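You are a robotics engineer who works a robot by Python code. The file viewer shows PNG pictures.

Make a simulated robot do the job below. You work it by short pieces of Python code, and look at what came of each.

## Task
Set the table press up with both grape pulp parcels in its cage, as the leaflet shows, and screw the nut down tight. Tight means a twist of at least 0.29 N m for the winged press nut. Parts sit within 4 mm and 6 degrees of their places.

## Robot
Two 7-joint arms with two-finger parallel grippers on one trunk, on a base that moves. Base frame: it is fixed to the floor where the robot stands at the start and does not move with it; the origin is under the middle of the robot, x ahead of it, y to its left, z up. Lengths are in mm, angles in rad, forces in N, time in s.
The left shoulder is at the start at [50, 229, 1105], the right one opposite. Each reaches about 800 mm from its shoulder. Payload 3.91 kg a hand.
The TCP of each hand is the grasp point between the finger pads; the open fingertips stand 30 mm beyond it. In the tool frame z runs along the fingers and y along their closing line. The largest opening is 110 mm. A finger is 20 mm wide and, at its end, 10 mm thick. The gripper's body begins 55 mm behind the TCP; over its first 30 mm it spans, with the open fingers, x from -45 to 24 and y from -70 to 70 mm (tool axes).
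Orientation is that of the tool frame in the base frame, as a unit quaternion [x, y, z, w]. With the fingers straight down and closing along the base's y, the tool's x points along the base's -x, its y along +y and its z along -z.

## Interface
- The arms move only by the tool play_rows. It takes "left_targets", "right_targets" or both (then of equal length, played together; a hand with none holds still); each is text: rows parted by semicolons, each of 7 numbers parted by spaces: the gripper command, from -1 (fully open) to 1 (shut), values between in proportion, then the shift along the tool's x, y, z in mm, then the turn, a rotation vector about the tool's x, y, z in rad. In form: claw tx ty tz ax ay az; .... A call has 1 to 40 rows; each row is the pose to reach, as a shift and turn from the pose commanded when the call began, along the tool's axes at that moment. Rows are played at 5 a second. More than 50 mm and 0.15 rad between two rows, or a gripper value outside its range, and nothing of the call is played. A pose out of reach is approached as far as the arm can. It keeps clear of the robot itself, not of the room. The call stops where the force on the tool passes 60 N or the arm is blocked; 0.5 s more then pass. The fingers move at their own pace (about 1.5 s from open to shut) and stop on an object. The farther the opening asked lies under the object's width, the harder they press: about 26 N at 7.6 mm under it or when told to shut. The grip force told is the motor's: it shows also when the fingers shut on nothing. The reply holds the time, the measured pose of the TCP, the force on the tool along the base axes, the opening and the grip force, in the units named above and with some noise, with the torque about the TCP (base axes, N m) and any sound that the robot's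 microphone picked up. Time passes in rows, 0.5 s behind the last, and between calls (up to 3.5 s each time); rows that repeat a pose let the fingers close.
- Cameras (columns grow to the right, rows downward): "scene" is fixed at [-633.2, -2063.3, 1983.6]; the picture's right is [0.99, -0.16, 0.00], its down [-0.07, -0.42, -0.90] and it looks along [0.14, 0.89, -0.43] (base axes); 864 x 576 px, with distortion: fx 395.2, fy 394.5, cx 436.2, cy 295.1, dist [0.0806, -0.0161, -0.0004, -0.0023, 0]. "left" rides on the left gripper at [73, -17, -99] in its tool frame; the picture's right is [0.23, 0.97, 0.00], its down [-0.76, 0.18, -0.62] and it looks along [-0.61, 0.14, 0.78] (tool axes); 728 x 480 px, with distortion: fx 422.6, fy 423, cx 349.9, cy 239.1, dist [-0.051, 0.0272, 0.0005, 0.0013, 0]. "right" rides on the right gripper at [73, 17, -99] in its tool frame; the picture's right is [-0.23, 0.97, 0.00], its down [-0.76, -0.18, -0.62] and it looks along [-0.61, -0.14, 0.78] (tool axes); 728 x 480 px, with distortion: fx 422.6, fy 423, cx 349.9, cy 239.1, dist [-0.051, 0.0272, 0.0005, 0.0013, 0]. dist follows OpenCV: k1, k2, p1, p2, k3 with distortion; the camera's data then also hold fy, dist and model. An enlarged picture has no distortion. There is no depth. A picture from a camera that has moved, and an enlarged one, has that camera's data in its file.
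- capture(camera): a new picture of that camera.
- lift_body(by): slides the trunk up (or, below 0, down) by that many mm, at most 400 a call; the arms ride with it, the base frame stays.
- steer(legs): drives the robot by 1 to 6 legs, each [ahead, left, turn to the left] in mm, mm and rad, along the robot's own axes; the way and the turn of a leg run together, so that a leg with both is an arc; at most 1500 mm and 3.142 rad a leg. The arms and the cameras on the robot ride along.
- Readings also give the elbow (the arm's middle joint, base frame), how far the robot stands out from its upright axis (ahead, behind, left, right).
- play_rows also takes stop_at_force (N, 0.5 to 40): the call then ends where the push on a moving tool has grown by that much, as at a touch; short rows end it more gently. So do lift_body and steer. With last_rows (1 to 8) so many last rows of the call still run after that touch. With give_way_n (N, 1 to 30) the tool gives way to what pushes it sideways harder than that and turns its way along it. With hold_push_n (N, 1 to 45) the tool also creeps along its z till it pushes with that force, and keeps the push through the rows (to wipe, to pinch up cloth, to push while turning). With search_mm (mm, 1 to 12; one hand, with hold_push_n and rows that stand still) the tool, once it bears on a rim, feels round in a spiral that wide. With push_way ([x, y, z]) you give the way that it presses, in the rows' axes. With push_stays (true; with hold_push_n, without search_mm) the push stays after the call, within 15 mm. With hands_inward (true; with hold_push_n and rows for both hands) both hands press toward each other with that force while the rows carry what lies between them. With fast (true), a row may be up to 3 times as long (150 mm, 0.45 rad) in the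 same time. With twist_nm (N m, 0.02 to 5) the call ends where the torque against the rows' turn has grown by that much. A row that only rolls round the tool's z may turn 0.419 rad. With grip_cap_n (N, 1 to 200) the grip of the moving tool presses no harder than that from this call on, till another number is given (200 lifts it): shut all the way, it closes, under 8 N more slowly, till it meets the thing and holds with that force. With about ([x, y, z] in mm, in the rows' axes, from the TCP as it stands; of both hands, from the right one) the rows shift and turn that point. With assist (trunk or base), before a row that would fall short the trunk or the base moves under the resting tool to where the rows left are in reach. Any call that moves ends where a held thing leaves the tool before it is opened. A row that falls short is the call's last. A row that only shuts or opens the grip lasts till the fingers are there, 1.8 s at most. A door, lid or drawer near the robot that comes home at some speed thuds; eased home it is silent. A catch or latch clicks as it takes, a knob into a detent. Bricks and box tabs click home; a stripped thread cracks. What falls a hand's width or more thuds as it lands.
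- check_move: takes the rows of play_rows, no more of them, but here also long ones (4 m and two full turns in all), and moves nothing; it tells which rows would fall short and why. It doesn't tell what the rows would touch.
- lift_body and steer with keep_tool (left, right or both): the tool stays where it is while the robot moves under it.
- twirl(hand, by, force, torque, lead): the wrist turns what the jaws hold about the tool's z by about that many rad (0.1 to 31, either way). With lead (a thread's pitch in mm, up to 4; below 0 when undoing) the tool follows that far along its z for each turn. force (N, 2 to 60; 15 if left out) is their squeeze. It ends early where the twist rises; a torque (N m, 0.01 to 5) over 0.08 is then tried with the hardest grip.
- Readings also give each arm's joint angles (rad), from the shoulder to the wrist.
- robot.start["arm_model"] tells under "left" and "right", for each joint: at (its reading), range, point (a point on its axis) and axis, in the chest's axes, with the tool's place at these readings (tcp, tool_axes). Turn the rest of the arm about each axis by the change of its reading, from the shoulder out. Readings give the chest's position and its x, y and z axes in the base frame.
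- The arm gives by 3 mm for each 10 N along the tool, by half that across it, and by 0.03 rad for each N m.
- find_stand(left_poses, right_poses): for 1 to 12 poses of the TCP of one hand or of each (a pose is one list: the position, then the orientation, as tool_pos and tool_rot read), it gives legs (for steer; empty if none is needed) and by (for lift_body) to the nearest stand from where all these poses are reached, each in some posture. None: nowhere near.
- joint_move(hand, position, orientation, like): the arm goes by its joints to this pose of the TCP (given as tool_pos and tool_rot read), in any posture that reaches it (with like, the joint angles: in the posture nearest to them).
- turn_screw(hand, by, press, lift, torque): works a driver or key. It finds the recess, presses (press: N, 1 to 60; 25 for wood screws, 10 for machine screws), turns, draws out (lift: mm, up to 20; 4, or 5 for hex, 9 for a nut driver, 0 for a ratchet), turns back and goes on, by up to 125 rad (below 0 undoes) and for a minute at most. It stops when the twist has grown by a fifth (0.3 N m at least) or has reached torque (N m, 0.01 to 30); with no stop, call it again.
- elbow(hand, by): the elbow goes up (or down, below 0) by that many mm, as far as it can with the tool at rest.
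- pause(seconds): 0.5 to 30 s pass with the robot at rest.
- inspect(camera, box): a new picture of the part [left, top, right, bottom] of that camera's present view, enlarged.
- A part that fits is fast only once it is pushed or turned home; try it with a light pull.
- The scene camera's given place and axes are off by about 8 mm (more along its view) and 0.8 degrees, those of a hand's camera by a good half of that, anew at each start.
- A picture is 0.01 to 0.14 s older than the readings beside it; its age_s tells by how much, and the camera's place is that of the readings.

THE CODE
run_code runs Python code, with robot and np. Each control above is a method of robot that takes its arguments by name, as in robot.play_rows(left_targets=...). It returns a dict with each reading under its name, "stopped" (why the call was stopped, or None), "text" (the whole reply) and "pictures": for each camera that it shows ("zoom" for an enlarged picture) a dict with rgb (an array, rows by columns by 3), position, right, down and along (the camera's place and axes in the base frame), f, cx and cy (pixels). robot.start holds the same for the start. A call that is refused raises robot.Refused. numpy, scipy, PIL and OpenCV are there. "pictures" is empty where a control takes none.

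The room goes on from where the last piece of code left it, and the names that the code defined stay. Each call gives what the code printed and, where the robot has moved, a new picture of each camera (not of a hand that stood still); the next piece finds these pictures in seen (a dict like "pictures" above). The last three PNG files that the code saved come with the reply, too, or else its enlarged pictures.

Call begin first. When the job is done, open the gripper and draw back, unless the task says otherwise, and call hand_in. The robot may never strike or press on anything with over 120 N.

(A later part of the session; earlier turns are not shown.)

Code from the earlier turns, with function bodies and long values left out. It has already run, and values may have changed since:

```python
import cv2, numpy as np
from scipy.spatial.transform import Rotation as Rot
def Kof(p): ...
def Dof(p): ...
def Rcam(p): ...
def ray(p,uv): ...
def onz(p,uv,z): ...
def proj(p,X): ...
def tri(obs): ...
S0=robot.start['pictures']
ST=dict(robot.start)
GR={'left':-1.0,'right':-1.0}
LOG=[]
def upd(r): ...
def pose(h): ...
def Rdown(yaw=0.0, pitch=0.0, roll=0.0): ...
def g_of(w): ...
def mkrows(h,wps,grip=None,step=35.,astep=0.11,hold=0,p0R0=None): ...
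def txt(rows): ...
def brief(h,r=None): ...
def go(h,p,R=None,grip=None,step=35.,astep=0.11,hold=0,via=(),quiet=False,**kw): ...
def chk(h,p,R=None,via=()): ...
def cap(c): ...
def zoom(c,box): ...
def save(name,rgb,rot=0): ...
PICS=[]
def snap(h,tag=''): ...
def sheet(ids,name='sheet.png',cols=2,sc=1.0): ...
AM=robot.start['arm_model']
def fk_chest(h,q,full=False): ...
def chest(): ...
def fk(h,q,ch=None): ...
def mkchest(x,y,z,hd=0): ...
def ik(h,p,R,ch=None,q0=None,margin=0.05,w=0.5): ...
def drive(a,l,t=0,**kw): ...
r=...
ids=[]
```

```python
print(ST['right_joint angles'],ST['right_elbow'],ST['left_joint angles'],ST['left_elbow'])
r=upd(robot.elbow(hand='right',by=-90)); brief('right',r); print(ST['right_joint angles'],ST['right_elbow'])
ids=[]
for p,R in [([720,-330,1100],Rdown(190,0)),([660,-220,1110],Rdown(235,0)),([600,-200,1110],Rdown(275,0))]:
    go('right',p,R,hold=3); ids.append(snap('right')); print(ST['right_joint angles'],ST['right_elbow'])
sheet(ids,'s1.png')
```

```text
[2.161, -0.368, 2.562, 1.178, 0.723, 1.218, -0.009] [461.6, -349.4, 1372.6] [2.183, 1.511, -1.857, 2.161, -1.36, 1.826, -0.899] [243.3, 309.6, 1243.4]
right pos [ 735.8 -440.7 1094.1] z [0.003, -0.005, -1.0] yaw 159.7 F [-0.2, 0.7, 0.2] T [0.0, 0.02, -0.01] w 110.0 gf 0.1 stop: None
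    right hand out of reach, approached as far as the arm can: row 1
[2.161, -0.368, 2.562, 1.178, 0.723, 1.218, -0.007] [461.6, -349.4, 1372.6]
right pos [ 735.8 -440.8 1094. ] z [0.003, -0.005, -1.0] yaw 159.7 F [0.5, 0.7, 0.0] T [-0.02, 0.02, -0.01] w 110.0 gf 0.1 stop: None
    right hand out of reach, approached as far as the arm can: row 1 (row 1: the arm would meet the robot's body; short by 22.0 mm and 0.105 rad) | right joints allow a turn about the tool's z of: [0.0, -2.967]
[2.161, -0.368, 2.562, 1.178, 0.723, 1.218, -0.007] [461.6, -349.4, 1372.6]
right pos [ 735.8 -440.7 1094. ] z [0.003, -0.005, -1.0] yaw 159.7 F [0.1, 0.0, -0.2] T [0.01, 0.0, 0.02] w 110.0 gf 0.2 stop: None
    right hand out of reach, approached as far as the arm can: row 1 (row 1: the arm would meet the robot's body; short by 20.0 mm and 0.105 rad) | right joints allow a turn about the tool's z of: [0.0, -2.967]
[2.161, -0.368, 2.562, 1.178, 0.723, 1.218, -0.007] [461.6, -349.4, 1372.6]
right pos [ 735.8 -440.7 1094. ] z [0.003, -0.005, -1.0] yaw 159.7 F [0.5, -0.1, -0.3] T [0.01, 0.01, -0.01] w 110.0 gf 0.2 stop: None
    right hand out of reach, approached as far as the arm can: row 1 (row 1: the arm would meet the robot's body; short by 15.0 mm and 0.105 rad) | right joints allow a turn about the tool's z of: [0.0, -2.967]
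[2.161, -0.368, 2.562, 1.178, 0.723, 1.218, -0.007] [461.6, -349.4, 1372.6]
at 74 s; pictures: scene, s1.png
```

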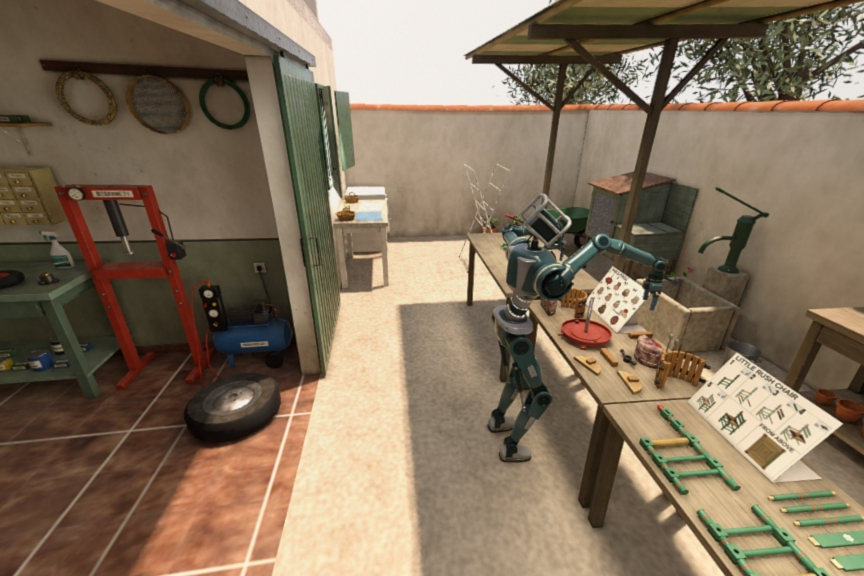

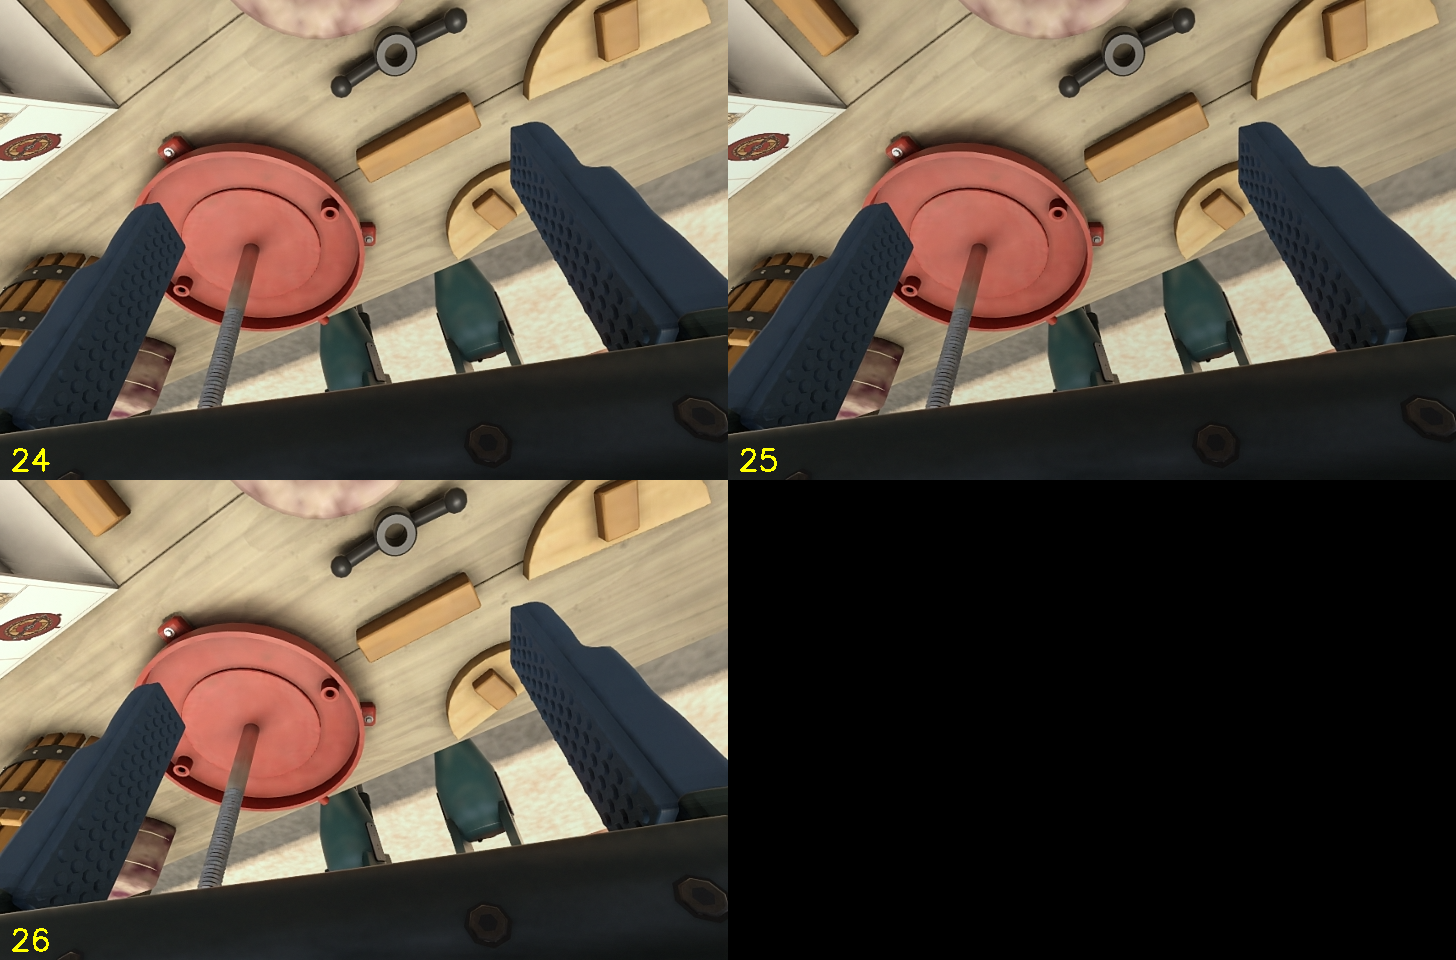

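```python
NOM={'right':np.array([1.7,0.8,1.5,1.4,1.0,1.5,0]),'left':np.array([1.7,0.8,-1.5,1.4,-1.0,1.5,0])}
def ikn(h,p,R,ch=None,q7=None,margin=0.08):
    best=None
    for s in ([q7] if q7 is not None else [-2,0,2]):
        q0=NOM[h].copy(); q0[6]=s
        q,e=ik(h,p,R,ch,q0,margin,w=np.array([1,1,1,1,1,1,0.01])*0.7)
        if best is None or e<best[1]-0.5: best=(q,e)
    return best
def jmove(h,p,R,like=None):
    if like is None:
        like,e=ikn(h,p,R); print('ik',like,'err %.1f'%e)
    r=upd(robot.joint_move(hand=h,position=[float(v) for v in p],orientation=[float(v) for v in R.as_quat()],like=[float(v) for v in like])); brief(h,r); print(ST[h+'_joint angles'],ST[h+'_elbow']); return r
jmove('right',[680,-440,1130],Rdown(160,0))
```

```text
ik [ 2.23 -0.32  2.49  1.21  0.75  1.38 -0.12] err 52.8
Traceback (most recent call last):
  File "code18", line 14, in <module>
    jmove('right',[680,-440,1130],Rdown(160,0))
    ~~~~~^^^^^^^^^^^^^^^^^^^^^^^^^^^^^^^^^^^^^^
  File "code18", line 13, in jmove
    r=upd(robot.joint_move(hand=h,position=[float(v) for v in p],orientation=[float(v) for v in R.as_quat()],like=[float(v) for v in like])); brief(h,r); print(ST[h+'_joint angles'],ST[h+'_elbow']); return r
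          ~~~~~~~~~~~~~~~~^^^^^^^^^^^^^^^^^^^^^^^^^^^^^^^^^^^^^^^^^^^^^^^^^^^^^^^^^^^^^^^^^^^^^^^^^^^^^^^^^^^^^^^^^^^^^^^^^^^^^^^^^^^^^^^^^
Refused: it found no way there; nothing moved
at 74 s; pictures: scene
```

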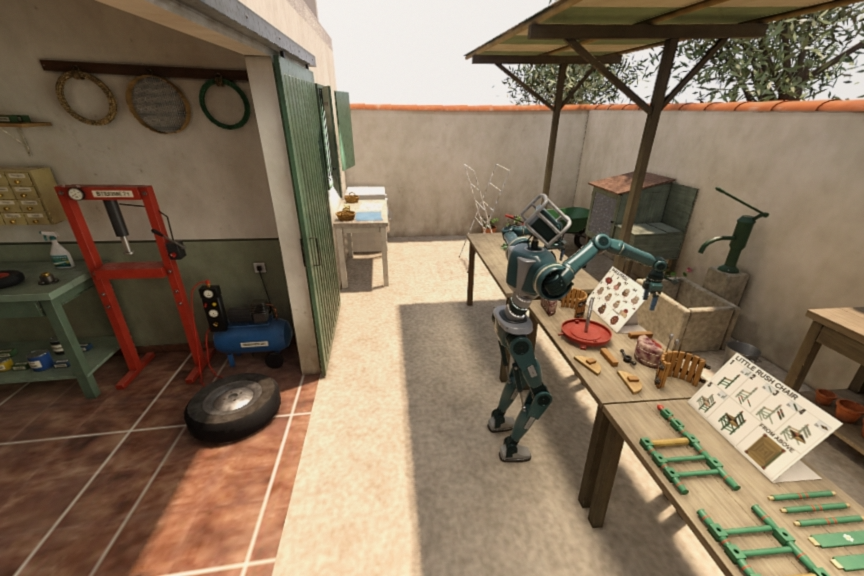

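```python
rng=np.random.default_rng(0)
def iks(h,p,R,ch=None,n=25,margin=0.08):
    rg=np.array(AM[h]['range']); out=[]
    for i in range(n):
        q0=rg[:,0]+(rg[:,1]-rg[:,0])*rng.random(7)
        q,e=ik(h,p,R,ch,q0,margin,w=0.01)
        if e<1: out.append((q,fk(h,q,ch)[2][3]))
    return out
for q,e in iks('right',[680,-440,1130],Rdown(160,0),n=40): print(q,e)
```

```text
[ 2.32  0.46 -2.48  1.46 -0.81  1.24  0.9 ] [ 427.41 -579.38 1404.58]
[ 1.54  0.66 -1.21  1.46 -1.64  1.91  1.14] [ 466.31 -627.45 1222.1 ]
[ 1.52  0.65 -1.18  1.46  1.49 -1.92 -2.  ] [ 467.03 -626.32 1218.35]
[ 1.65  0.68 -1.39  1.46  1.61 -1.81 -2.  ] [ 461.14 -633.16 1247.91]
[ 2.18  0.58 -2.22  1.46 -1.03  1.38  1.01] [ 436.   -609.24 1366.93]
[ 1.52  0.65 -1.17  1.46 -1.66  1.93  1.14] [ 467.33 -625.83 1216.95]
[ 1.75  0.69 -1.54  1.46 -1.45  1.73  1.13] [ 456.89 -634.92 1268.94]
at 74 s; pictures: none, as the robot has not moved
```

```python
NOM['right']=np.array([1.9,0.8,-1.7,1.4,-1.3,1.5,0]); NOM['left']=NOM['right'].copy()
try:
    jmove('right',[680,-440,1130],Rdown(160,0),like=[2.0,0.66,-1.9,1.46,-1.25,1.52,1.08])
except robot.Refused as e: print(e)
```

```text
it found no way there; nothing moved
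at 74 s; pictures: scene
```

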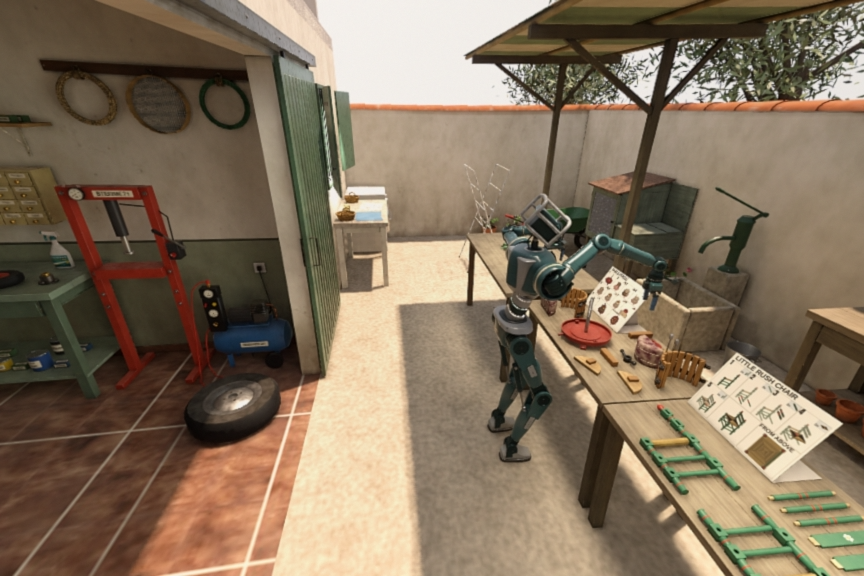

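```python
W=[ST['right_joint angles'],[2.1,0.1,2.0,0.9,0.7,1.2,0],[1.9,0.25,1.2,0.7,0.9,1.2,0.2],[1.75,0.3,0.4,0.6,0.7,0.9,0.4],[1.75,0.3,-0.4,0.6,0.0,0.8,0.6],[1.85,0.45,-1.1,0.9,-0.8,1.1,0.8],[2.0,0.66,-1.9,1.46,-1.25,1.52,1.08]]
for a,b in zip(W[:-1],W[1:]):
    for s in(0.5,1):
        q=np.array(a)*(1-s)+np.array(b)*s; p,R,pts=fk('right',q); print(p,R.apply([0,0,1]),pts[3],pts[5])
print('roof',tri([(S0['scene'],(467,53)),(S0['scene'],(467,53.01))])[0] if 0 else '')
```

```text
[ 751.63 -621.15 1155.41] [ 0.13 -0.16 -0.98] [ 478.   -426.58 1376.25] [ 727.76 -590.34 1341.37]
[ 701.54 -794.75 1207.14] [ 0.11 -0.38 -0.92] [ 478.   -502.01 1370.73] [ 681.23 -723.35 1382.04]
[ 652.13 -885.98 1274.52] [-0.01 -0.64 -0.76] [ 483.8  -526.61 1348.17] [ 654.68 -763.46 1419.72]
[ 619.79 -928.53 1351.65] [-0.16 -0.84 -0.51] [ 486.71 -547.69 1325.58] [ 649.47 -768.23 1449.24]
[ 615.53 -916.73 1481.63] [-0.26 -0.97  0.03] [ 490.68 -550.9  1310.64] [ 664.36 -733.24 1474.98]
[ 663.91 -839.06 1579.77] [-0.17 -0.81  0.56] [ 495.06 -551.95 1293.6 ] [ 696.15 -685.11 1473.19]
[ 692.76 -675.64 1670.91] [-0.11 -0.29  0.95] [ 497.04 -544.5  1295.55] [ 713.22 -620.71 1490.18]
[ 755.84 -496.08 1659.28] [0.11 0.32 0.94] [ 499.58 -537.06 1294.4 ] [ 735.16 -556.3  1480.27]
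[ 741.39 -357.5  1597.67] [0.13 0.85 0.52] [ 491.66 -553.76 1303.99] [ 717.47 -518.32 1499.37]
[ 766.34 -301.02 1451.08] [ 0.28  0.95 -0.16] [ 482.52 -571.72 1310.84] [ 712.49 -480.62 1481.82]
[ 740.19 -325.03 1280.55] [ 0.22  0.61 -0.76] [ 465.76 -599.36 1319.41] [ 697.76 -440.22 1425.57]
[ 686.21 -437.18 1135.88] [ 0.04  0.01 -1.  ] [ 445.24 -628.12 1323.91] [ 679.04 -439.03 1325.73]
roof
at 74 s; pictures: none, as the robot has not moved
```

```python
for q in W[1:]:
    p,R,_=fk('right',q)
    try: jmove('right',p,R,like=q)
    except robot.Refused as e: print('refused',q,e); break
```

```text
right pos [ 701.2 -795.5 1206.7] z [0.106, -0.375, -0.921] yaw 129.5 F [-0.3, 0.2, -1.1] T [-0.01, 0.03, -0.02] w 110.0 gf 0.1 stop: None
[2.082, 0.098, 1.963, 0.897, 0.745, 1.215, -0.017] [479.4, -500.9, 1370.2]
right pos [ 618.6 -928.2 1352.7] z [-0.151, -0.845, -0.513] yaw 96.2 F [-0.8, -0.4, -0.1] T [-0.01, -0.02, -0.01] w 110.0 gf 0.0 stop: None
[1.911, 0.255, 1.201, 0.688, 0.895, 1.203, 0.199] [485.5, -550.9, 1326.0]
right pos [ 663.5 -837.8 1576. ] z [-0.166, -0.811, 0.561] yaw 53.0 F [-0.6, 0.1, 0.3] T [0.0, -0.02, 0.01] w 110.0 gf 0.1 stop: None
[1.731, 0.278, 0.452, 0.639, 0.651, 0.878, 0.408] [498.6, -546.5, 1289.6]
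right pos [ 755.5 -495.8 1661. ] z [0.107, 0.319, 0.942] yaw 15.2 F [-0.2, -0.3, 0.4] T [0.04, -0.01, 0.0] w 110.0 gf 0.0 stop: None
[1.756, 0.302, -0.414, 0.59, 0.012, 0.81, 0.599] [496.5, -540.1, 1295.2]
right pos [ 765.7 -301.2 1451.3] z [0.281, 0.946, -0.161] yaw 176.2 F [0.7, -0.7, -1.1] T [0.03, -0.02, 0.02] w 110.0 gf 0.2 stop: None
[1.854, 0.45, -1.103, 0.899, -0.794, 1.101, 0.799] [481.7, -576.4, 1313.0]
right pos [ 685.  -437.1 1137.1] z [0.038, 0.008, -0.999] yaw 160.8 F [-0.4, 0.3, -0.6] T [0.0, -0.01, 0.03] w 110.0 gf 0.1 stop: None
[1.977, 0.668, -1.864, 1.463, -1.274, 1.539, 1.084] [445.3, -627.8, 1317.4]
at 85 s; pictures: scene, right
```

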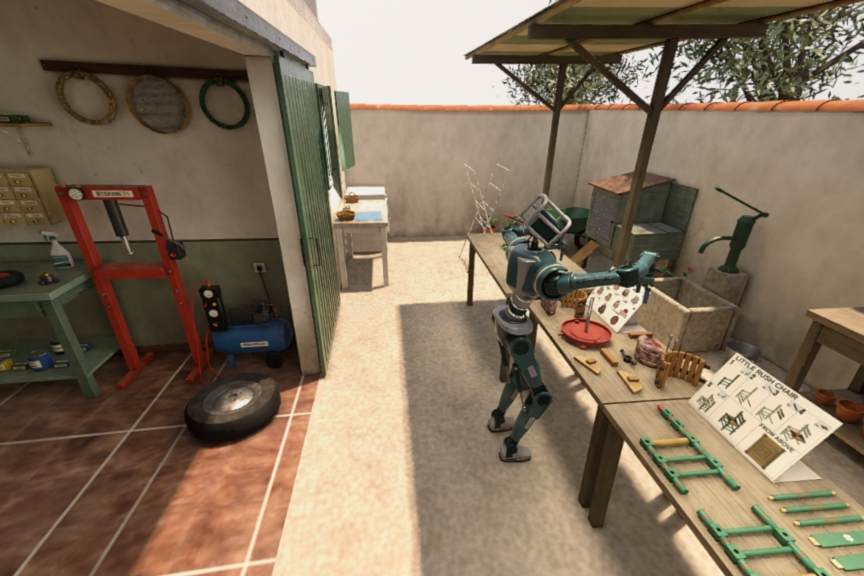

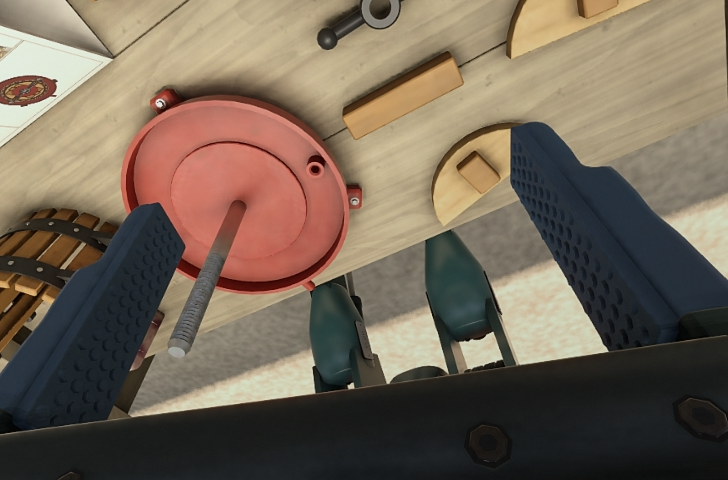

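```python
CMD={h:pose(h) for h in('left','right')}
def resync(hs=('left','right')):
    for h in hs: CMD[h]=pose(h)
def after(h,pred,r,k=0.25):
    m,Rm=pose(h)
    bad=r['stopped'] is not None or 'out of reach' in r['text'] or np.linalg.norm(m-pred[0])>6
    if bad: CMD[h]=(m,Rm)
    else:
        CMD[h]=(pred[0]+k*(m-pred[0]), pred[1]*Rot.from_rotvec(k*(pred[1].inv()*Rm).as_rotvec()))
class Short(Exception): pass
def go(h,p=None,R=None,grip=None,step=35.,astep=0.11,hold=0,via=(),quiet=False,k=0.25,strict=True,**kw):
    if grip is not None: GR[h]=grip
    p=CMD[h][0] if p is None else np.array(p,float)
    wps=list(via)+[(p,R)]
    rows=mkrows(h,wps,step=step,astep=astep,hold=hold,p0R0=CMD[h])
    assert len(rows)<=40,len(rows)
    p0,R0=CMD[h]; pred=(p0+R0.apply(rows[-1][1:4]),R0*Rot.from_rotvec(rows[-1][4:7]))
    r=upd(robot.play_rows(**{h+'_targets':txt(rows)},**kw))
    after(h,pred,r,k)
    LOG.append((h,pred,pose(h)))
    if not quiet: brief(h,r)
    if strict and ('out of reach' in r['text'] or (r['stopped'] and not any(x in kw for x in('stop_at_force','twist_nm','hold_push_n')))): 
        if quiet: brief(h,r)
        raise Short(r['stopped'])
    return r
def rel(h,d,**kw): return go(h,CMD[h][0]+np.array(d,float),**kw)
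ids=[]
for p,R in [([720,-330,1100],Rdown(190,0)),([660,-220,1110],Rdown(235,0)),([600,-200,1110],Rdown(275,0)),([560,-330,1100],Rdown(320,-10)),([720,-420,1080],Rdown(340,-20)),([760,-560,1060],Rdown(370,-15)),([560,-620,1020],Rdown(360,0)),([520,-420,1020],Rdown(330,-15))]:
    go('right',p,R,hold=3); ids.append(snap('right'))
sheet(ids[:4],'s1.png');sheet(ids[4:],'s2.png')
```

```text
right pos [ 723.2 -327.6 1100.4] z [-0.004, 0.002, -1.0] yaw -170.2 F [-0.3, -0.3, 0.0] T [0.03, 0.01, 0.0] w 110.0 gf 0.1 stop: None
    right joints allow a turn about the tool's z of: [2.443, -3.665]
right pos [ 660.6 -220.2 1110.7] z [0.003, -0.001, -1.0] yaw -125.0 F [0.5, 0.3, 0.5] T [0.01, -0.02, 0.02] w 110.0 gf 0.0 stop: None
    right joints allow a turn about the tool's z of: [2.967, -3.142]
right pos [ 600.2 -200.  1110.8] z [0.004, -0.001, -1.0] yaw -85.1 F [-1.1, -0.4, -0.5] T [0.0, 0.0, -0.03] w 110.0 gf 0.1 stop: None
    right joints allow a turn about the tool's z of: [3.84, -2.618]
right pos [ 559.3 -330.9 1098.9] z [-0.131, 0.111, -0.985] yaw -39.9 F [0.0, -0.1, -0.3] T [0.01, -0.03, -0.01] w 110.0 gf 0.1 stop: None
    right joints allow a turn about the tool's z of: [4.712, -1.745]
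right pos [ 723.2 -419.8 1076.3] z [-0.323, 0.117, -0.939] yaw -20.1 F [0.1, -0.3, 0.8] T [0.01, 0.0, -0.04] w 110.0 gf 0.1 stop: None
    right joints allow a turn about the tool's z of: [5.411, -0.698]
right pos [ 749.3 -522.5 1063.3] z [-0.283, -0.002, -0.959] yaw 2.5 F [-1.2, -0.8, 0.6] T [0.03, 0.0, 0.04] w 110.0 gf 0.0 stop: None
    right hand out of reach, approached as far as the arm can: row 4 (row 4: joint 7 at its end (1 is at the shoulder); short by 7.0 mm and 0.035 rad) | right joints allow a turn about the tool's z of: [5.934, 0.0]
Traceback (most recent call last):
  File "code23", line 30, in <module>
    go('right',p,R,hold=3); ids.append(snap('right'))
    ~~^^^^^^^^^^^^^^^^^^^^
  File "code23", line 25, in go
    raise Short(r['stopped'])
Short: None
at 97 s; pictures: scene, right
```

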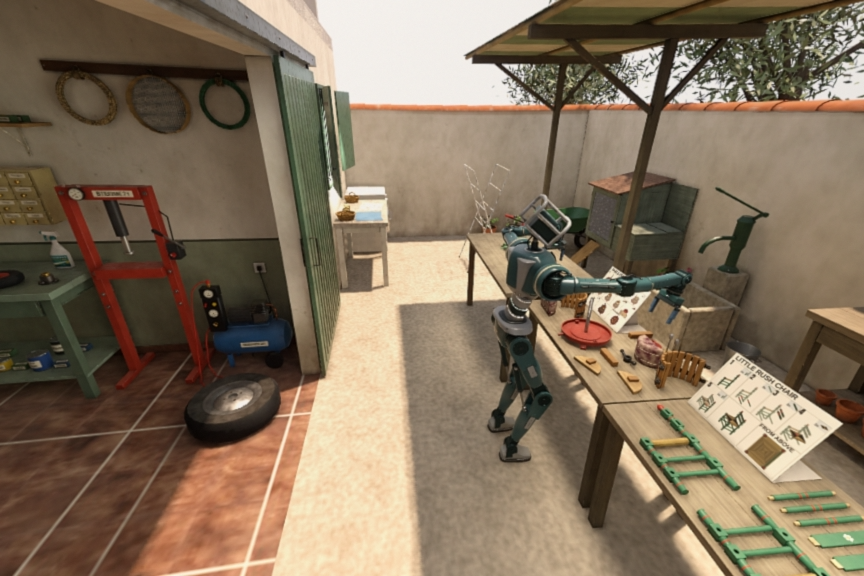

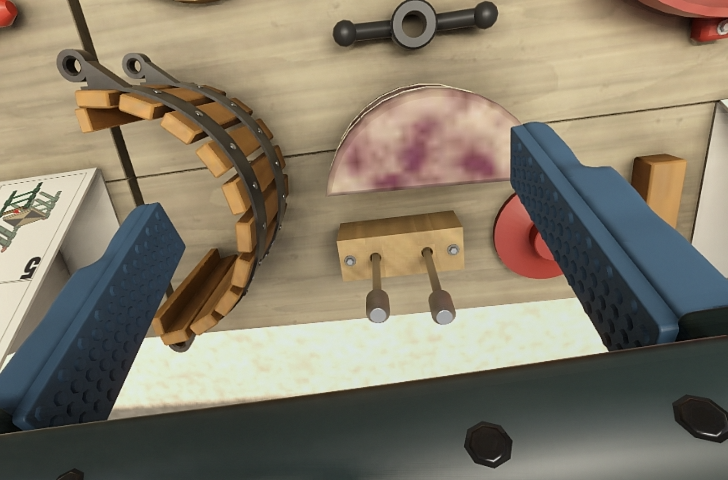

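```python
ids.append(snap('right'))
for p,R in [([560,-620,1020],Rdown(355,0)),([480,-440,1020],Rdown(330,-15)),([700,-600,1030],Rdown(270,0))]:
    go('right',p,R,hold=3); ids.append(snap('right'))
sheet(ids[:4],'s1.png');sheet(ids[4:8],'s2.png')
```

```text
right pos [ 558.5 -624.6 1019.9] z [0.006, -0.0, -1.0] yaw -4.9 F [-0.2, 0.2, -0.2] T [0.0, 0.01, 0.01] w 110.0 gf 0.1 stop: None
    right joints allow a turn about the tool's z of: [5.411, -0.349]
right pos [ 479.9 -442.2 1016.2] z [-0.221, 0.123, -0.967] yaw -30.1 F [0.0, 0.6, -0.3] T [0.01, 0.0, -0.03] w 110.0 gf 0.0 stop: None
    right joints allow a turn about the tool's z of: [4.538, -1.396]
right pos [ 702.8 -600.7 1029. ] z [0.003, -0.006, -1.0] yaw -90.0 F [0.2, -0.2, 0.1] T [0.0, -0.01, 0.03] w 110.0 gf 0.1 stop: None
    right joints allow a turn about the tool's z of: [4.189, -1.745]
at 103 s; pictures: scene, right, s1.png, s2.png
```

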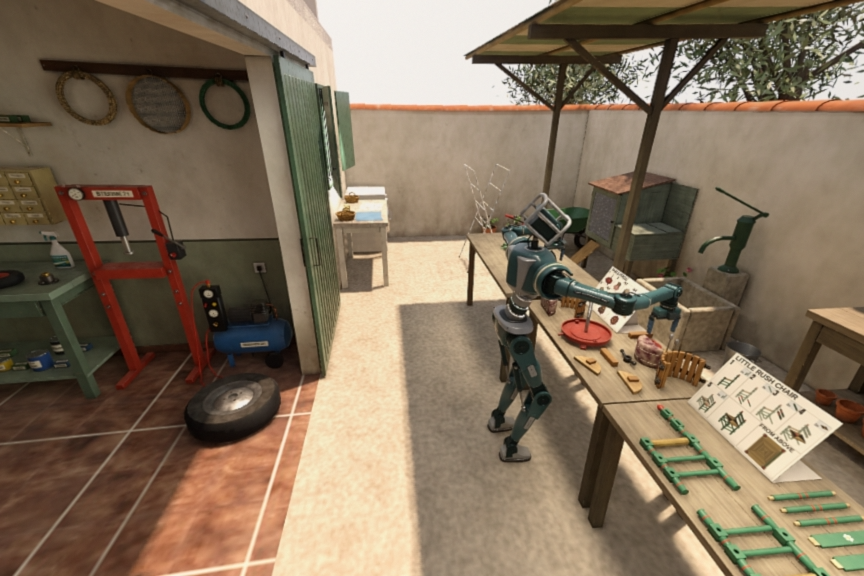

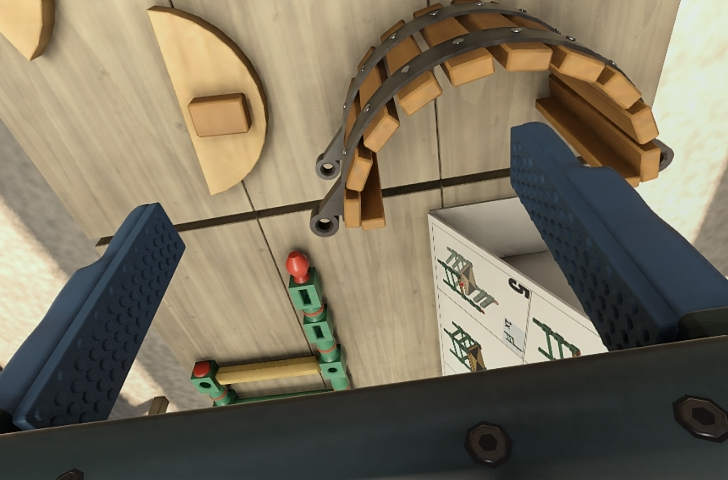

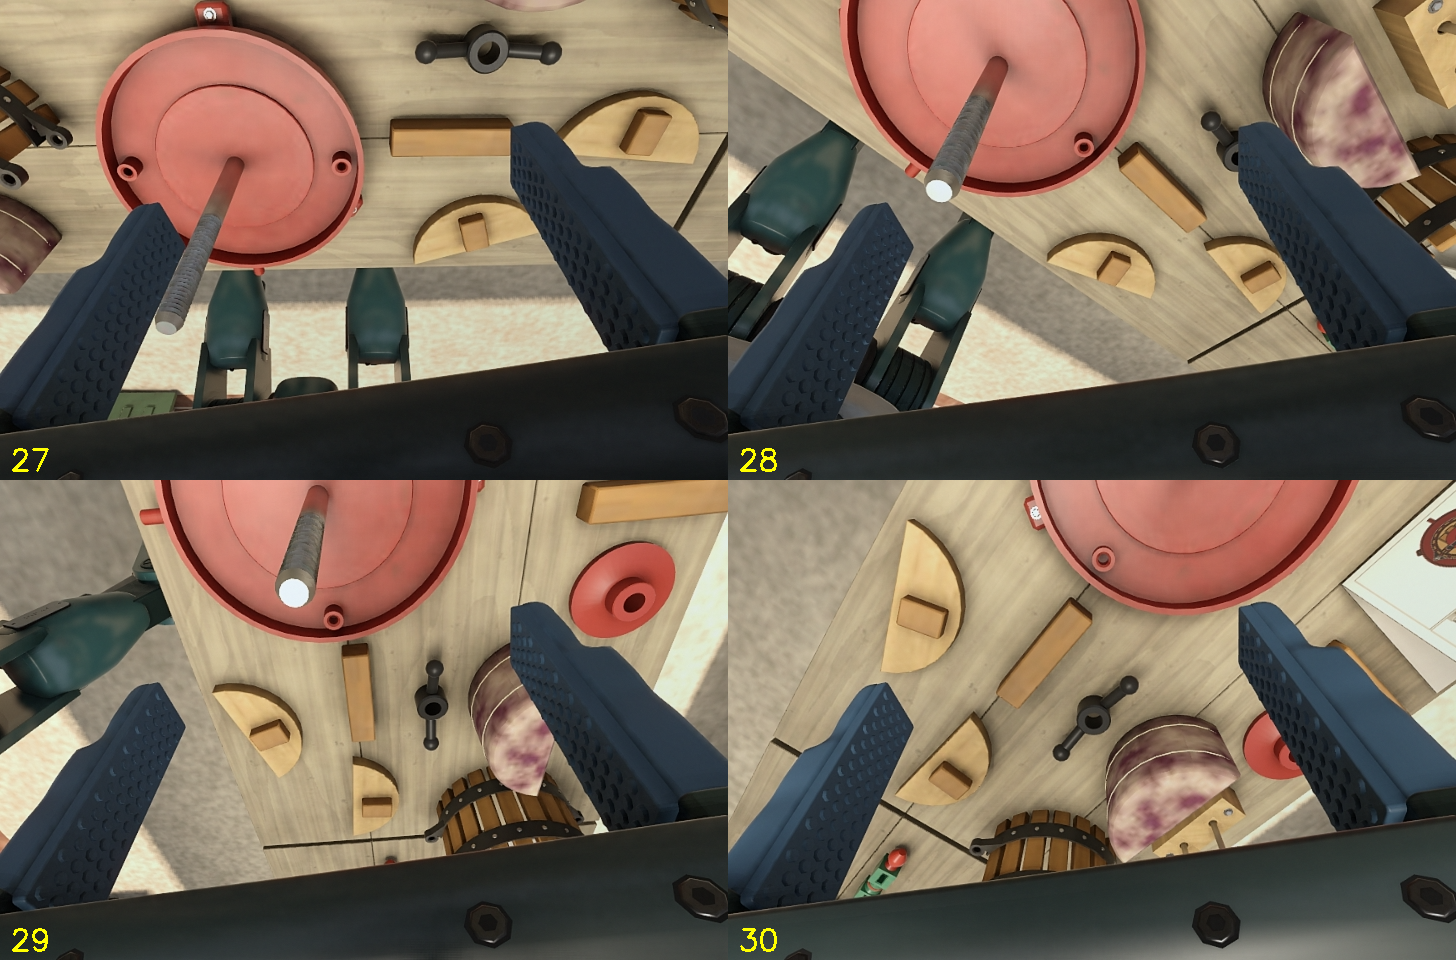

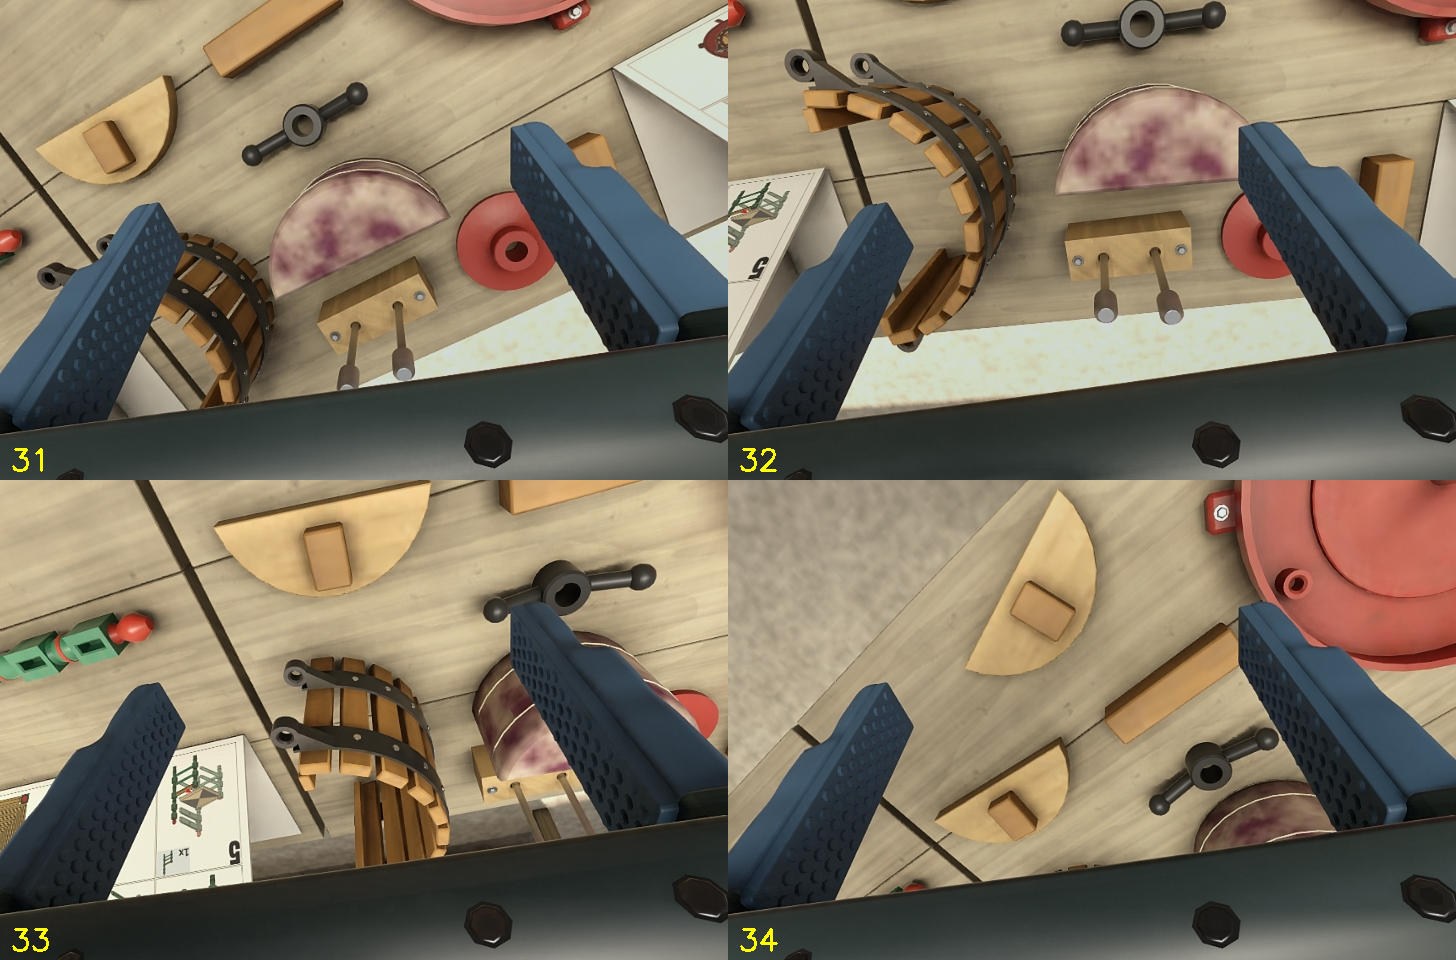

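```python
MOUNT={}
for h in('left','right'):
    ts=[];Rs=[]
    for p in PICS:
        if p['hand']==h:
            t,q=p['tool']; R=Rot.from_quat(q); ts.append(R.inv().apply(p['position']-t)); Rs.append(R.inv()*Rot.from_matrix(Rcam(p)))
    MOUNT[h]=(np.mean(ts,0),Rot.concatenate(Rs).mean()); print(h,MOUNT[h][0],np.round(MOUNT[h][1].as_matrix().T,4).tolist())
def toolest(p):
    t,q=p['tool']; R=Rot.from_quat(q); mt,mR=MOUNT[p['hand']]
    R2=Rot.from_matrix(Rcam(p))*mR.inv()
    Rm=Rot.concatenate([R,R2]).mean()
    t2=np.array(p['position'])-Rm.apply(mt)
    return (t+t2)/2,Rm
MASK={}
m=np.full((480,728),255,np.uint8)
cv2.fillPoly(m,[np.array([(0,205),(70,145),(100,140),(135,105),(180,108),(180,180),(100,295),(535,355),(480,232),(508,178),(540,182),(565,230),(595,245),(670,362),(728,380),(728,480),(0,480)])],0); MASK['left']=m
m=np.full((480,728),255,np.uint8)
cv2.fillPoly(m,[np.array([(0,365),(70,265),(95,250),(132,200),(165,196),(192,248),(115,412),(603,345),(505,188),(505,120),(552,116),(588,160),(620,160),(728,270),(728,480),(0,480)])],0); MASK['right']=m
USE=[i for i in range(len(PICS)) if i not in(1,17,22,23,24,25,26)]
sift=cv2.SIFT_create(nfeatures=0,contrastThreshold=0.012,edgeThreshold=8)
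clahe=cv2.createCLAHE(3.0,(6,6))
X0,Y0,RES=330.,-800.,0.8
def ortho(p,z,x0=X0,y0=Y0,nx=800,ny=1400,res=RES,gray=True):
    xs=x0+res*np.arange(nx); ys=y0+res*np.arange(ny)
    G=np.stack(np.meshgrid(xs,ys,indexing='ij'),-1).reshape(-1,2); G=np.c_[G,np.full(len(G),z)]
    c=(G-np.array(p['position']))@Rcam(p); zz=np.maximum(c[:,2],1); x=c[:,0]/zz;y=c[:,1]/zz; r2=x*x+y*y; D=Dof(p);K=Kof(p)
    f=1+D[0]*r2+D[1]*r2*r2
    u=K[0,0]*(x*f+2*D[2]*x*y+D[3]*(r2+2*x*x))+K[0,2]; v=K[1,1]*(y*f+D[2]*(r2+2*y*y)+2*D[3]*x*y)+K[1,2]
    u[(c[:,2]<10)|(r2>1.6)]=-100
    u=u.reshape(nx,ny).astype(np.float32);v=v.reshape(nx,ny).astype(np.float32)
    im=np.ascontiguousarray(p['rgb']).astype(np.uint8)
    if gray: im=cv2.cvtColor(im,cv2.COLOR_RGB2GRAY)
    o=cv2.remap(im,u,v,cv2.INTER_CUBIC)
    mk=cv2.remap(MASK[p['hand']],u,v,cv2.INTER_NEAREST) if 'hand' in p and im.shape[:2]==(480,728) and 'dist' in p else None
    return o,mk,u,v
FEAT={}
for i in USE:
    p=PICS[i]; g=cv2.cvtColor(np.ascontiguousarray(p['rgb']).astype(np.uint8),cv2.COLOR_RGB2GRAY)
    k,d=sift.detectAndCompute(clahe.apply(g),cv2.erode(MASK[p['hand']],np.ones((9,9))))
    uv=np.array([x.pt for x in k]); d=np.sqrt(d/d.sum(1,keepdims=True))
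    n=cv2.undistortPoints(uv[:,None,:],Kof(p),Dof(p))[:,0]; dd=np.c_[n,np.ones(len(n))]@Rcam(p).T; dd/=np.linalg.norm(dd,axis=1,keepdims=True)
    FEAT[i]=(uv,d.astype(np.float32),dd,np.array([x.size for x in k]))
print([len(FEAT[i][0]) for i in USE])
def matchpair(i,j):
    a,b=FEAT[i],FEAT[j]; oa,ob=np.array(PICS[i]['position']),np.array(PICS[j]['position'])
    S=a[1]@b[1].T; jj=S.argmax(1); s1=S.max(1); ii=S.argmax(0)
    S2=S.copy(); S2[np.arange(len(jj)),jj]=0; s2=S2.max(1)
    ok=(ii[jj]==np.arange(len(jj)))&(np.sqrt(2-2*s1+1e-6)<0.8*np.sqrt(2-2*s2+1e-6))
    out=[]
    for x in np.where(ok)[0]:
        d1,d2=a[2][x],b[2][jj[x]]
        if a[3][x]>12: continue
        t,*_=np.linalg.lstsq(np.c_[d1,-d2],ob-oa,rcond=None); A=oa+t[0]*d1;B=ob+t[1]*d2
        if t.min()>80 and np.linalg.norm(A-B)<14 and 730<A[2]<1050: out.append((x,jj[x]))
    return out
M={}
for a in USE:
    for b in USE:
        if a<b:
            m=matchpair(a,b)
            if m: M[a,b]=m
print(sum(len(m) for m in M.values()), {i:sum(len(m) for k,m in M.items() if i in k) for i in USE})
```

```text
left [ 73.71 -16.89 -99.09] [[0.2274, 0.9738, 0.0007], [-0.7613, 0.1782, -0.6234], [-0.6072, 0.1412, 0.7819]]
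right [ 73.2   17.05 -98.4 ] [[-0.2271, 0.9739, -0.0001], [-0.7614, -0.1776, -0.6235], [-0.6072, -0.1415, 0.7818]]
[1749, 1680, 1759, 2288, 2476, 2296, 2134, 1910, 1742, 2093, 2044, 1855, 1993, 1905, 1937, 2429, 1952, 2024, 2064, 2241, 2179, 2257, 2334, 2158, 2073, 1841, 1995, 2153, 2398]
20231 {0: 1312, 2: 925, 3: 1368, 4: 2004, 5: 2655, 6: 2228, 7: 1656, 8: 1288, 9: 1037, 10: 1566, 11: 1303, 12: 899, 13: 866, 14: 1491, 15: 1163, 16: 2309, 18: 1166, 19: 1344, 20: 1061, 21: 1252, 27: 776, 28: 1035, 29: 1313, 30: 1592, 31: 2029, 32: 1230, 33: 1613, 34: 1189, 35: 792}
at 103 s; pictures: none, as the robot has not moved
```

```python
import scipy.sparse as sp, scipy.sparse.linalg as spl
par={}
def find(x):
    while par.setdefault(x,x)!=x:
        par[x]=par[par[x]]; x=par[x]
    return x
for (a,b),m in M.items():
    for x,y in m: par[find((a,x))]=find((b,y))
tr={}
for x in list(par): tr.setdefault(find(x),[]).append(x)
tracks=[t for t in tr.values() if len(t)>=3 and len({a for a,_ in t})==len(t)]
print(len(tracks),sum(map(len,tracks)))
TE={i:toolest(PICS[i]) for i in USE}; idx={i:k for k,i in enumerate(USE)}
oi=[];op=[];on=[];X=[]
for t in tracks:
    A=np.zeros((3,3));b=np.zeros(3)
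    for a,x in t:
        d=FEAT[a][2][x];Mx=np.eye(3)-np.outer(d,d);A+=Mx;b+=Mx@np.array(PICS[a]['position'])
    if np.linalg.eigvalsh(A)[0]<0.02: continue
    for a,x in t:
        oi.append(idx[a]);op.append(len(X));on.append(FEAT[a][0][x])
    X.append(np.linalg.solve(A,b))
oi=np.array(oi);op=np.array(op);X=np.array(X); ouv=np.array(on)
K0,D0=Kof(PICS[0]),Dof(PICS[0])
on=cv2.undistortPointsIter(ouv[:,None,:],K0,D0,None,None,(3,50,1e-9))[:,0]
hand=np.array([0 if PICS[i]['hand']=='left' else 1 for i in USE]); NP=len(USE)
def cams(he,dp):
    Cs=[];Rs=[]
    for k,i in enumerate(USE):
        t,R=TE[i]; t=t+dp[k,:3]; R=Rot.from_rotvec(dp[k,3:]/1000)*R
        mt,mR=MOUNT[PICS[i]['hand']]; e=he[hand[k]]
        Cs.append(t+R.apply(mt+e[:3])); Rs.append((R*Rot.from_rotvec(e[3:6]/1000)*mR).as_matrix())
    return np.array(Cs),np.array(Rs)
def resid(he,dp,X):
    C,R=cams(he,dp); c=np.einsum('nij,ni->nj',R[oi],X[op]-C[oi]); return ((c[:,:2]/c[:,2:])-on)*422.6
def BA(sp_t=0.7,sp_r=1.2,iters=15,init=None):
    he,dp,Xc=(np.zeros((2,6)),np.zeros((NP,6)),X.copy()) if init is None else [a.copy() for a in init]
    n=len(oi); rows=np.arange(2*n).reshape(n,2)
    for it in range(iters):
        r=resid(he,dp,Xc); I=[];J=[];V=[]
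        for k in range(6):
            e=np.zeros(6);e[k]=1e-2
            d=(resid(he+e,dp,Xc)-r)/1e-2; I.append(rows.ravel());J.append(np.repeat(hand[oi]*6+k,2));V.append(d.ravel())
            d=(resid(he,dp+e,Xc)-r)/1e-2; I.append(rows.ravel());J.append(np.repeat(12+oi*6+k,2));V.append(d.ravel())
        for k in range(3):
            e=np.zeros(3);e[k]=1e-2
            d=(resid(he,dp,Xc+e)-r)/1e-2; I.append(rows.ravel());J.append(np.repeat(12+NP*6+op*3+k,2));V.append(d.ravel())
        Jm=sp.csr_matrix((np.concatenate(V),(np.concatenate(I),np.concatenate(J))))
        s=max(0.5,4*0.6**it); w=np.repeat(1/(1+(r**2).sum(1)/s**2),2)/0.5**2
        pr=np.r_[np.tile([1/4.**2]*3+[1/8.**2]*3,2),np.tile([1/sp_t**2]*3+[1/sp_r**2]*3,NP),np.full(Xc.size,1e-6)]
        x=np.r_[he.ravel(),dp.ravel(),np.zeros(Xc.size)]
        H=(Jm.T@sp.diags(w)@Jm+sp.diags(pr)).tocsc(); g=Jm.T@(w*r.ravel())+pr*x
        nc=12+NP*6; A=H[:nc,:nc].toarray(); B=H[:nc,nc:]; Cc=H[nc:,nc:].tobsr((3,3)); Ci=sp.bsr_matrix((np.linalg.inv(Cc.data),Cc.indices,Cc.indptr),shape=Cc.shape)
        Sx=A-(B@Ci@B.T).toarray(); dc=np.linalg.solve(Sx,-(g[:nc]-B@(Ci@g[nc:]))); dx=Ci@(-g[nc:]-B.T@dc)
        he+=dc[:12].reshape(2,6); dp+=dc[12:].reshape(NP,6); Xc+=dx.reshape(-1,3)
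    r=resid(he,dp,Xc); print('median px',np.median(np.linalg.norm(r,axis=1)))
    print('he',he,'\nsd',np.sqrt(np.diag(np.linalg.inv(Sx))[:12]))
    return he,dp,Xc
he,dp,Xc=BA()
for k,i in enumerate(USE): print(i,PICS[i]['hand'],dp[k])
print(dp.std(0))
```

```text
2517 11365
median px 0.23987719497738075
he [[-3.17  2.17  3.99 -7.5   0.99  4.18]
 [-4.15  3.95 11.87 -8.2   1.45 -1.71]] 
sd [0.31 0.29 1.18 0.47 0.52 0.74 0.24 0.22 1.17 0.35 0.39 0.69]
0 left [ 0.53  0.2   0.6  -0.73  0.01  0.8 ]
2 left [ 0.03  0.3   0.45  0.02 -0.65  0.38]
3 left [-0.56 -0.29 -0.22 -0.54  1.11  1.17]
4 right [ 0.18 -0.02  0.54  0.3  -0.68  0.91]
5 right [ 0.03 -0.35 -0.31 -0.26 -0.18 -0.1 ]
6 right [-0.18  0.11 -0.29  0.47  0.29 -0.57]
7 right [ 0.06 -0.44  0.14  0.34  0.55 -0.33]
8 left [ 0.27  0.16 -0.26  0.76 -0.96 -1.31]
9 left [-0.21  0.01 -0.17  0.38  0.39  0.64]
10 left [-0.39  0.69  0.55  0.31  0.43 -0.12]
11 left [ 0.48 -0.13  0.12  0.15 -0.11 -0.93]
12 left [-0.1   0.26 -0.22  0.1   0.14 -0.6 ]
13 left [-0.1  -0.04 -0.56  0.23  0.36  0.67]
14 left [ 0.49  0.65 -0.32  0.15 -1.29 -1.63]
15 left [-0.18 -0.51 -0.03 -0.23  0.02  1.09]
16 right [-0.12  0.49  0.09  0.43  0.52  0.34]
18 right [-0.22 -0.51 -0.13  0.51  0.47 -0.47]
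19 right [ 0.78 -0.44 -0.01  0.71 -0.35 -0.44]
20 right [ 0.08 -0.08 -0.44 -0.1  -0.15 -0.28]
21 right [-0.27  0.53  0.2  -0.05 -0.39 -1.21]
27 right [-0.2  -0.87  0.14  0.22  0.15  0.31]
28 right [-0.02 -0.75  0.3  -0.25 -0.96 -0.15]
29 right [-0.38 -0.34 -0.85 -0.92  0.21  0.6 ]
30 right [-0.18 -0.05  0.18 -0.26 -0.31 -0.26]
31 right [-0.27  0.5  -0.04 -0.19  1.31  0.63]
32 right [ 0.07 -0.49  0.47 -0.4  -0.07  0.37]
33 right [ 0.73  0.68 -0.4  -1.04 -0.09  0.3 ]
34 right [-0.31  0.93  0.35 -0.02  0.07  0.45]
35 right [-0.05 -0.18  0.13 -0.28 -0.39  0.14]
[0.33 0.46 0.35 0.44 0.57 0.71]
at 103 s; pictures: none, as the robot has not moved
```

```python
HE={'left':he[0].copy(),'right':he[1].copy()}
def campose(h,t,R):
    mt,mR=MOUNT[h]; e=HE[h]
    return t+R.apply(mt+e[:3]),(R*Rot.from_rotvec(e[3:6]/1000)*mR).as_matrix()
def setcam(p,C,Rm):
    q=dict(p); q['position']=C; q['right'],q['down'],q['along']=Rm[:,0],Rm[:,1],Rm[:,2]; return q
def fix(p):
    t,R=toolest(p); q=setcam(p,*campose(p['hand'],t,R)); q['T']=(t,R); return q
Cs,Rs=cams(he,dp)
C={i:setcam(PICS[i],Cs[k],Rs[k]) for k,i in enumerate(USE)}
hist,ed=np.histogram(Xc[:,2],bins=np.arange(730,780,1)); print(list(zip(ed.astype(int).tolist(),hist.tolist())))
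def draw(p,curves,sc=2,box=None,col=(0,255,0),name=None):
    im=np.ascontiguousarray(p['rgb']).astype(np.uint8)
    x0,y0=(0,0) if box is None else box[:2]
    if box is not None: im=im[box[1]:box[3],box[0]:box[2]]
    im=cv2.resize(im,None,fx=sc,fy=sc,interpolation=cv2.INTER_CUBIC)
    for c in curves:
        c=np.atleast_2d(np.array(c,float)); z=(c-p['position'])@Rcam(p)[:,2]
        if z.min()<5: continue
        uv=(proj(p,c)-[x0,y0]+0.5)*sc-0.5
        if np.abs(uv).max()>2e4: continue
        if len(uv)==1: cv2.drawMarker(im,tuple(np.round(uv[0]).astype(int).tolist()),col,cv2.MARKER_CROSS,9,1)
        else: cv2.polylines(im,[np.round(uv*16).astype(np.int32)],False,col,1,cv2.LINE_AA,4)
    if name: save(name,im)
    return im
def fingers(t,R,w=110):
    cs=[]
    for s in(-1,1):
        y=s*w/2
        cs.append(t+R.apply([[10,y,-40],[10,y,30],[-10,y,30],[-10,y,-40]]))
        cs.append(t+R.apply([[10,y,30],[10,y+s*10,30],[-10,y+s*10,30],[-10,y,30]]))
    return cs
a=fix(PICS[9]); b=fix(PICS[31])
save('a.png',np.vstack([draw(a,fingers(*a['T']),2,(0,80,728,380)),draw(b,fingers(*b['T']),2,(0,80,728,380))]))
```

```text
[(730, 2), (731, 2), (732, 0), (733, 2), (734, 5), (735, 4), (736, 8), (737, 14), (738, 35), (739, 72), (740, 336), (741, 908), (742, 182), (743, 66), (744, 32), (745, 12), (746, 12), (747, 13), (748, 1), (749, 3), (750, 1), (751, 0), (752, 7), (753, 2), (754, 2), (755, 6), (756, 2), (757, 10), (758, 8), (759, 12), (760, 15), (761, 25), (762, 10), (763, 7), (764, 9), (765, 7), (766, 3), (767, 4), (768, 5), (769, 10), (770, 13), (771, 11), (772, 9), (773, 17), (774, 9), (775, 5), (776, 11), (777, 34), (778, 5)]
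at 103 s; pictures: a.png
```

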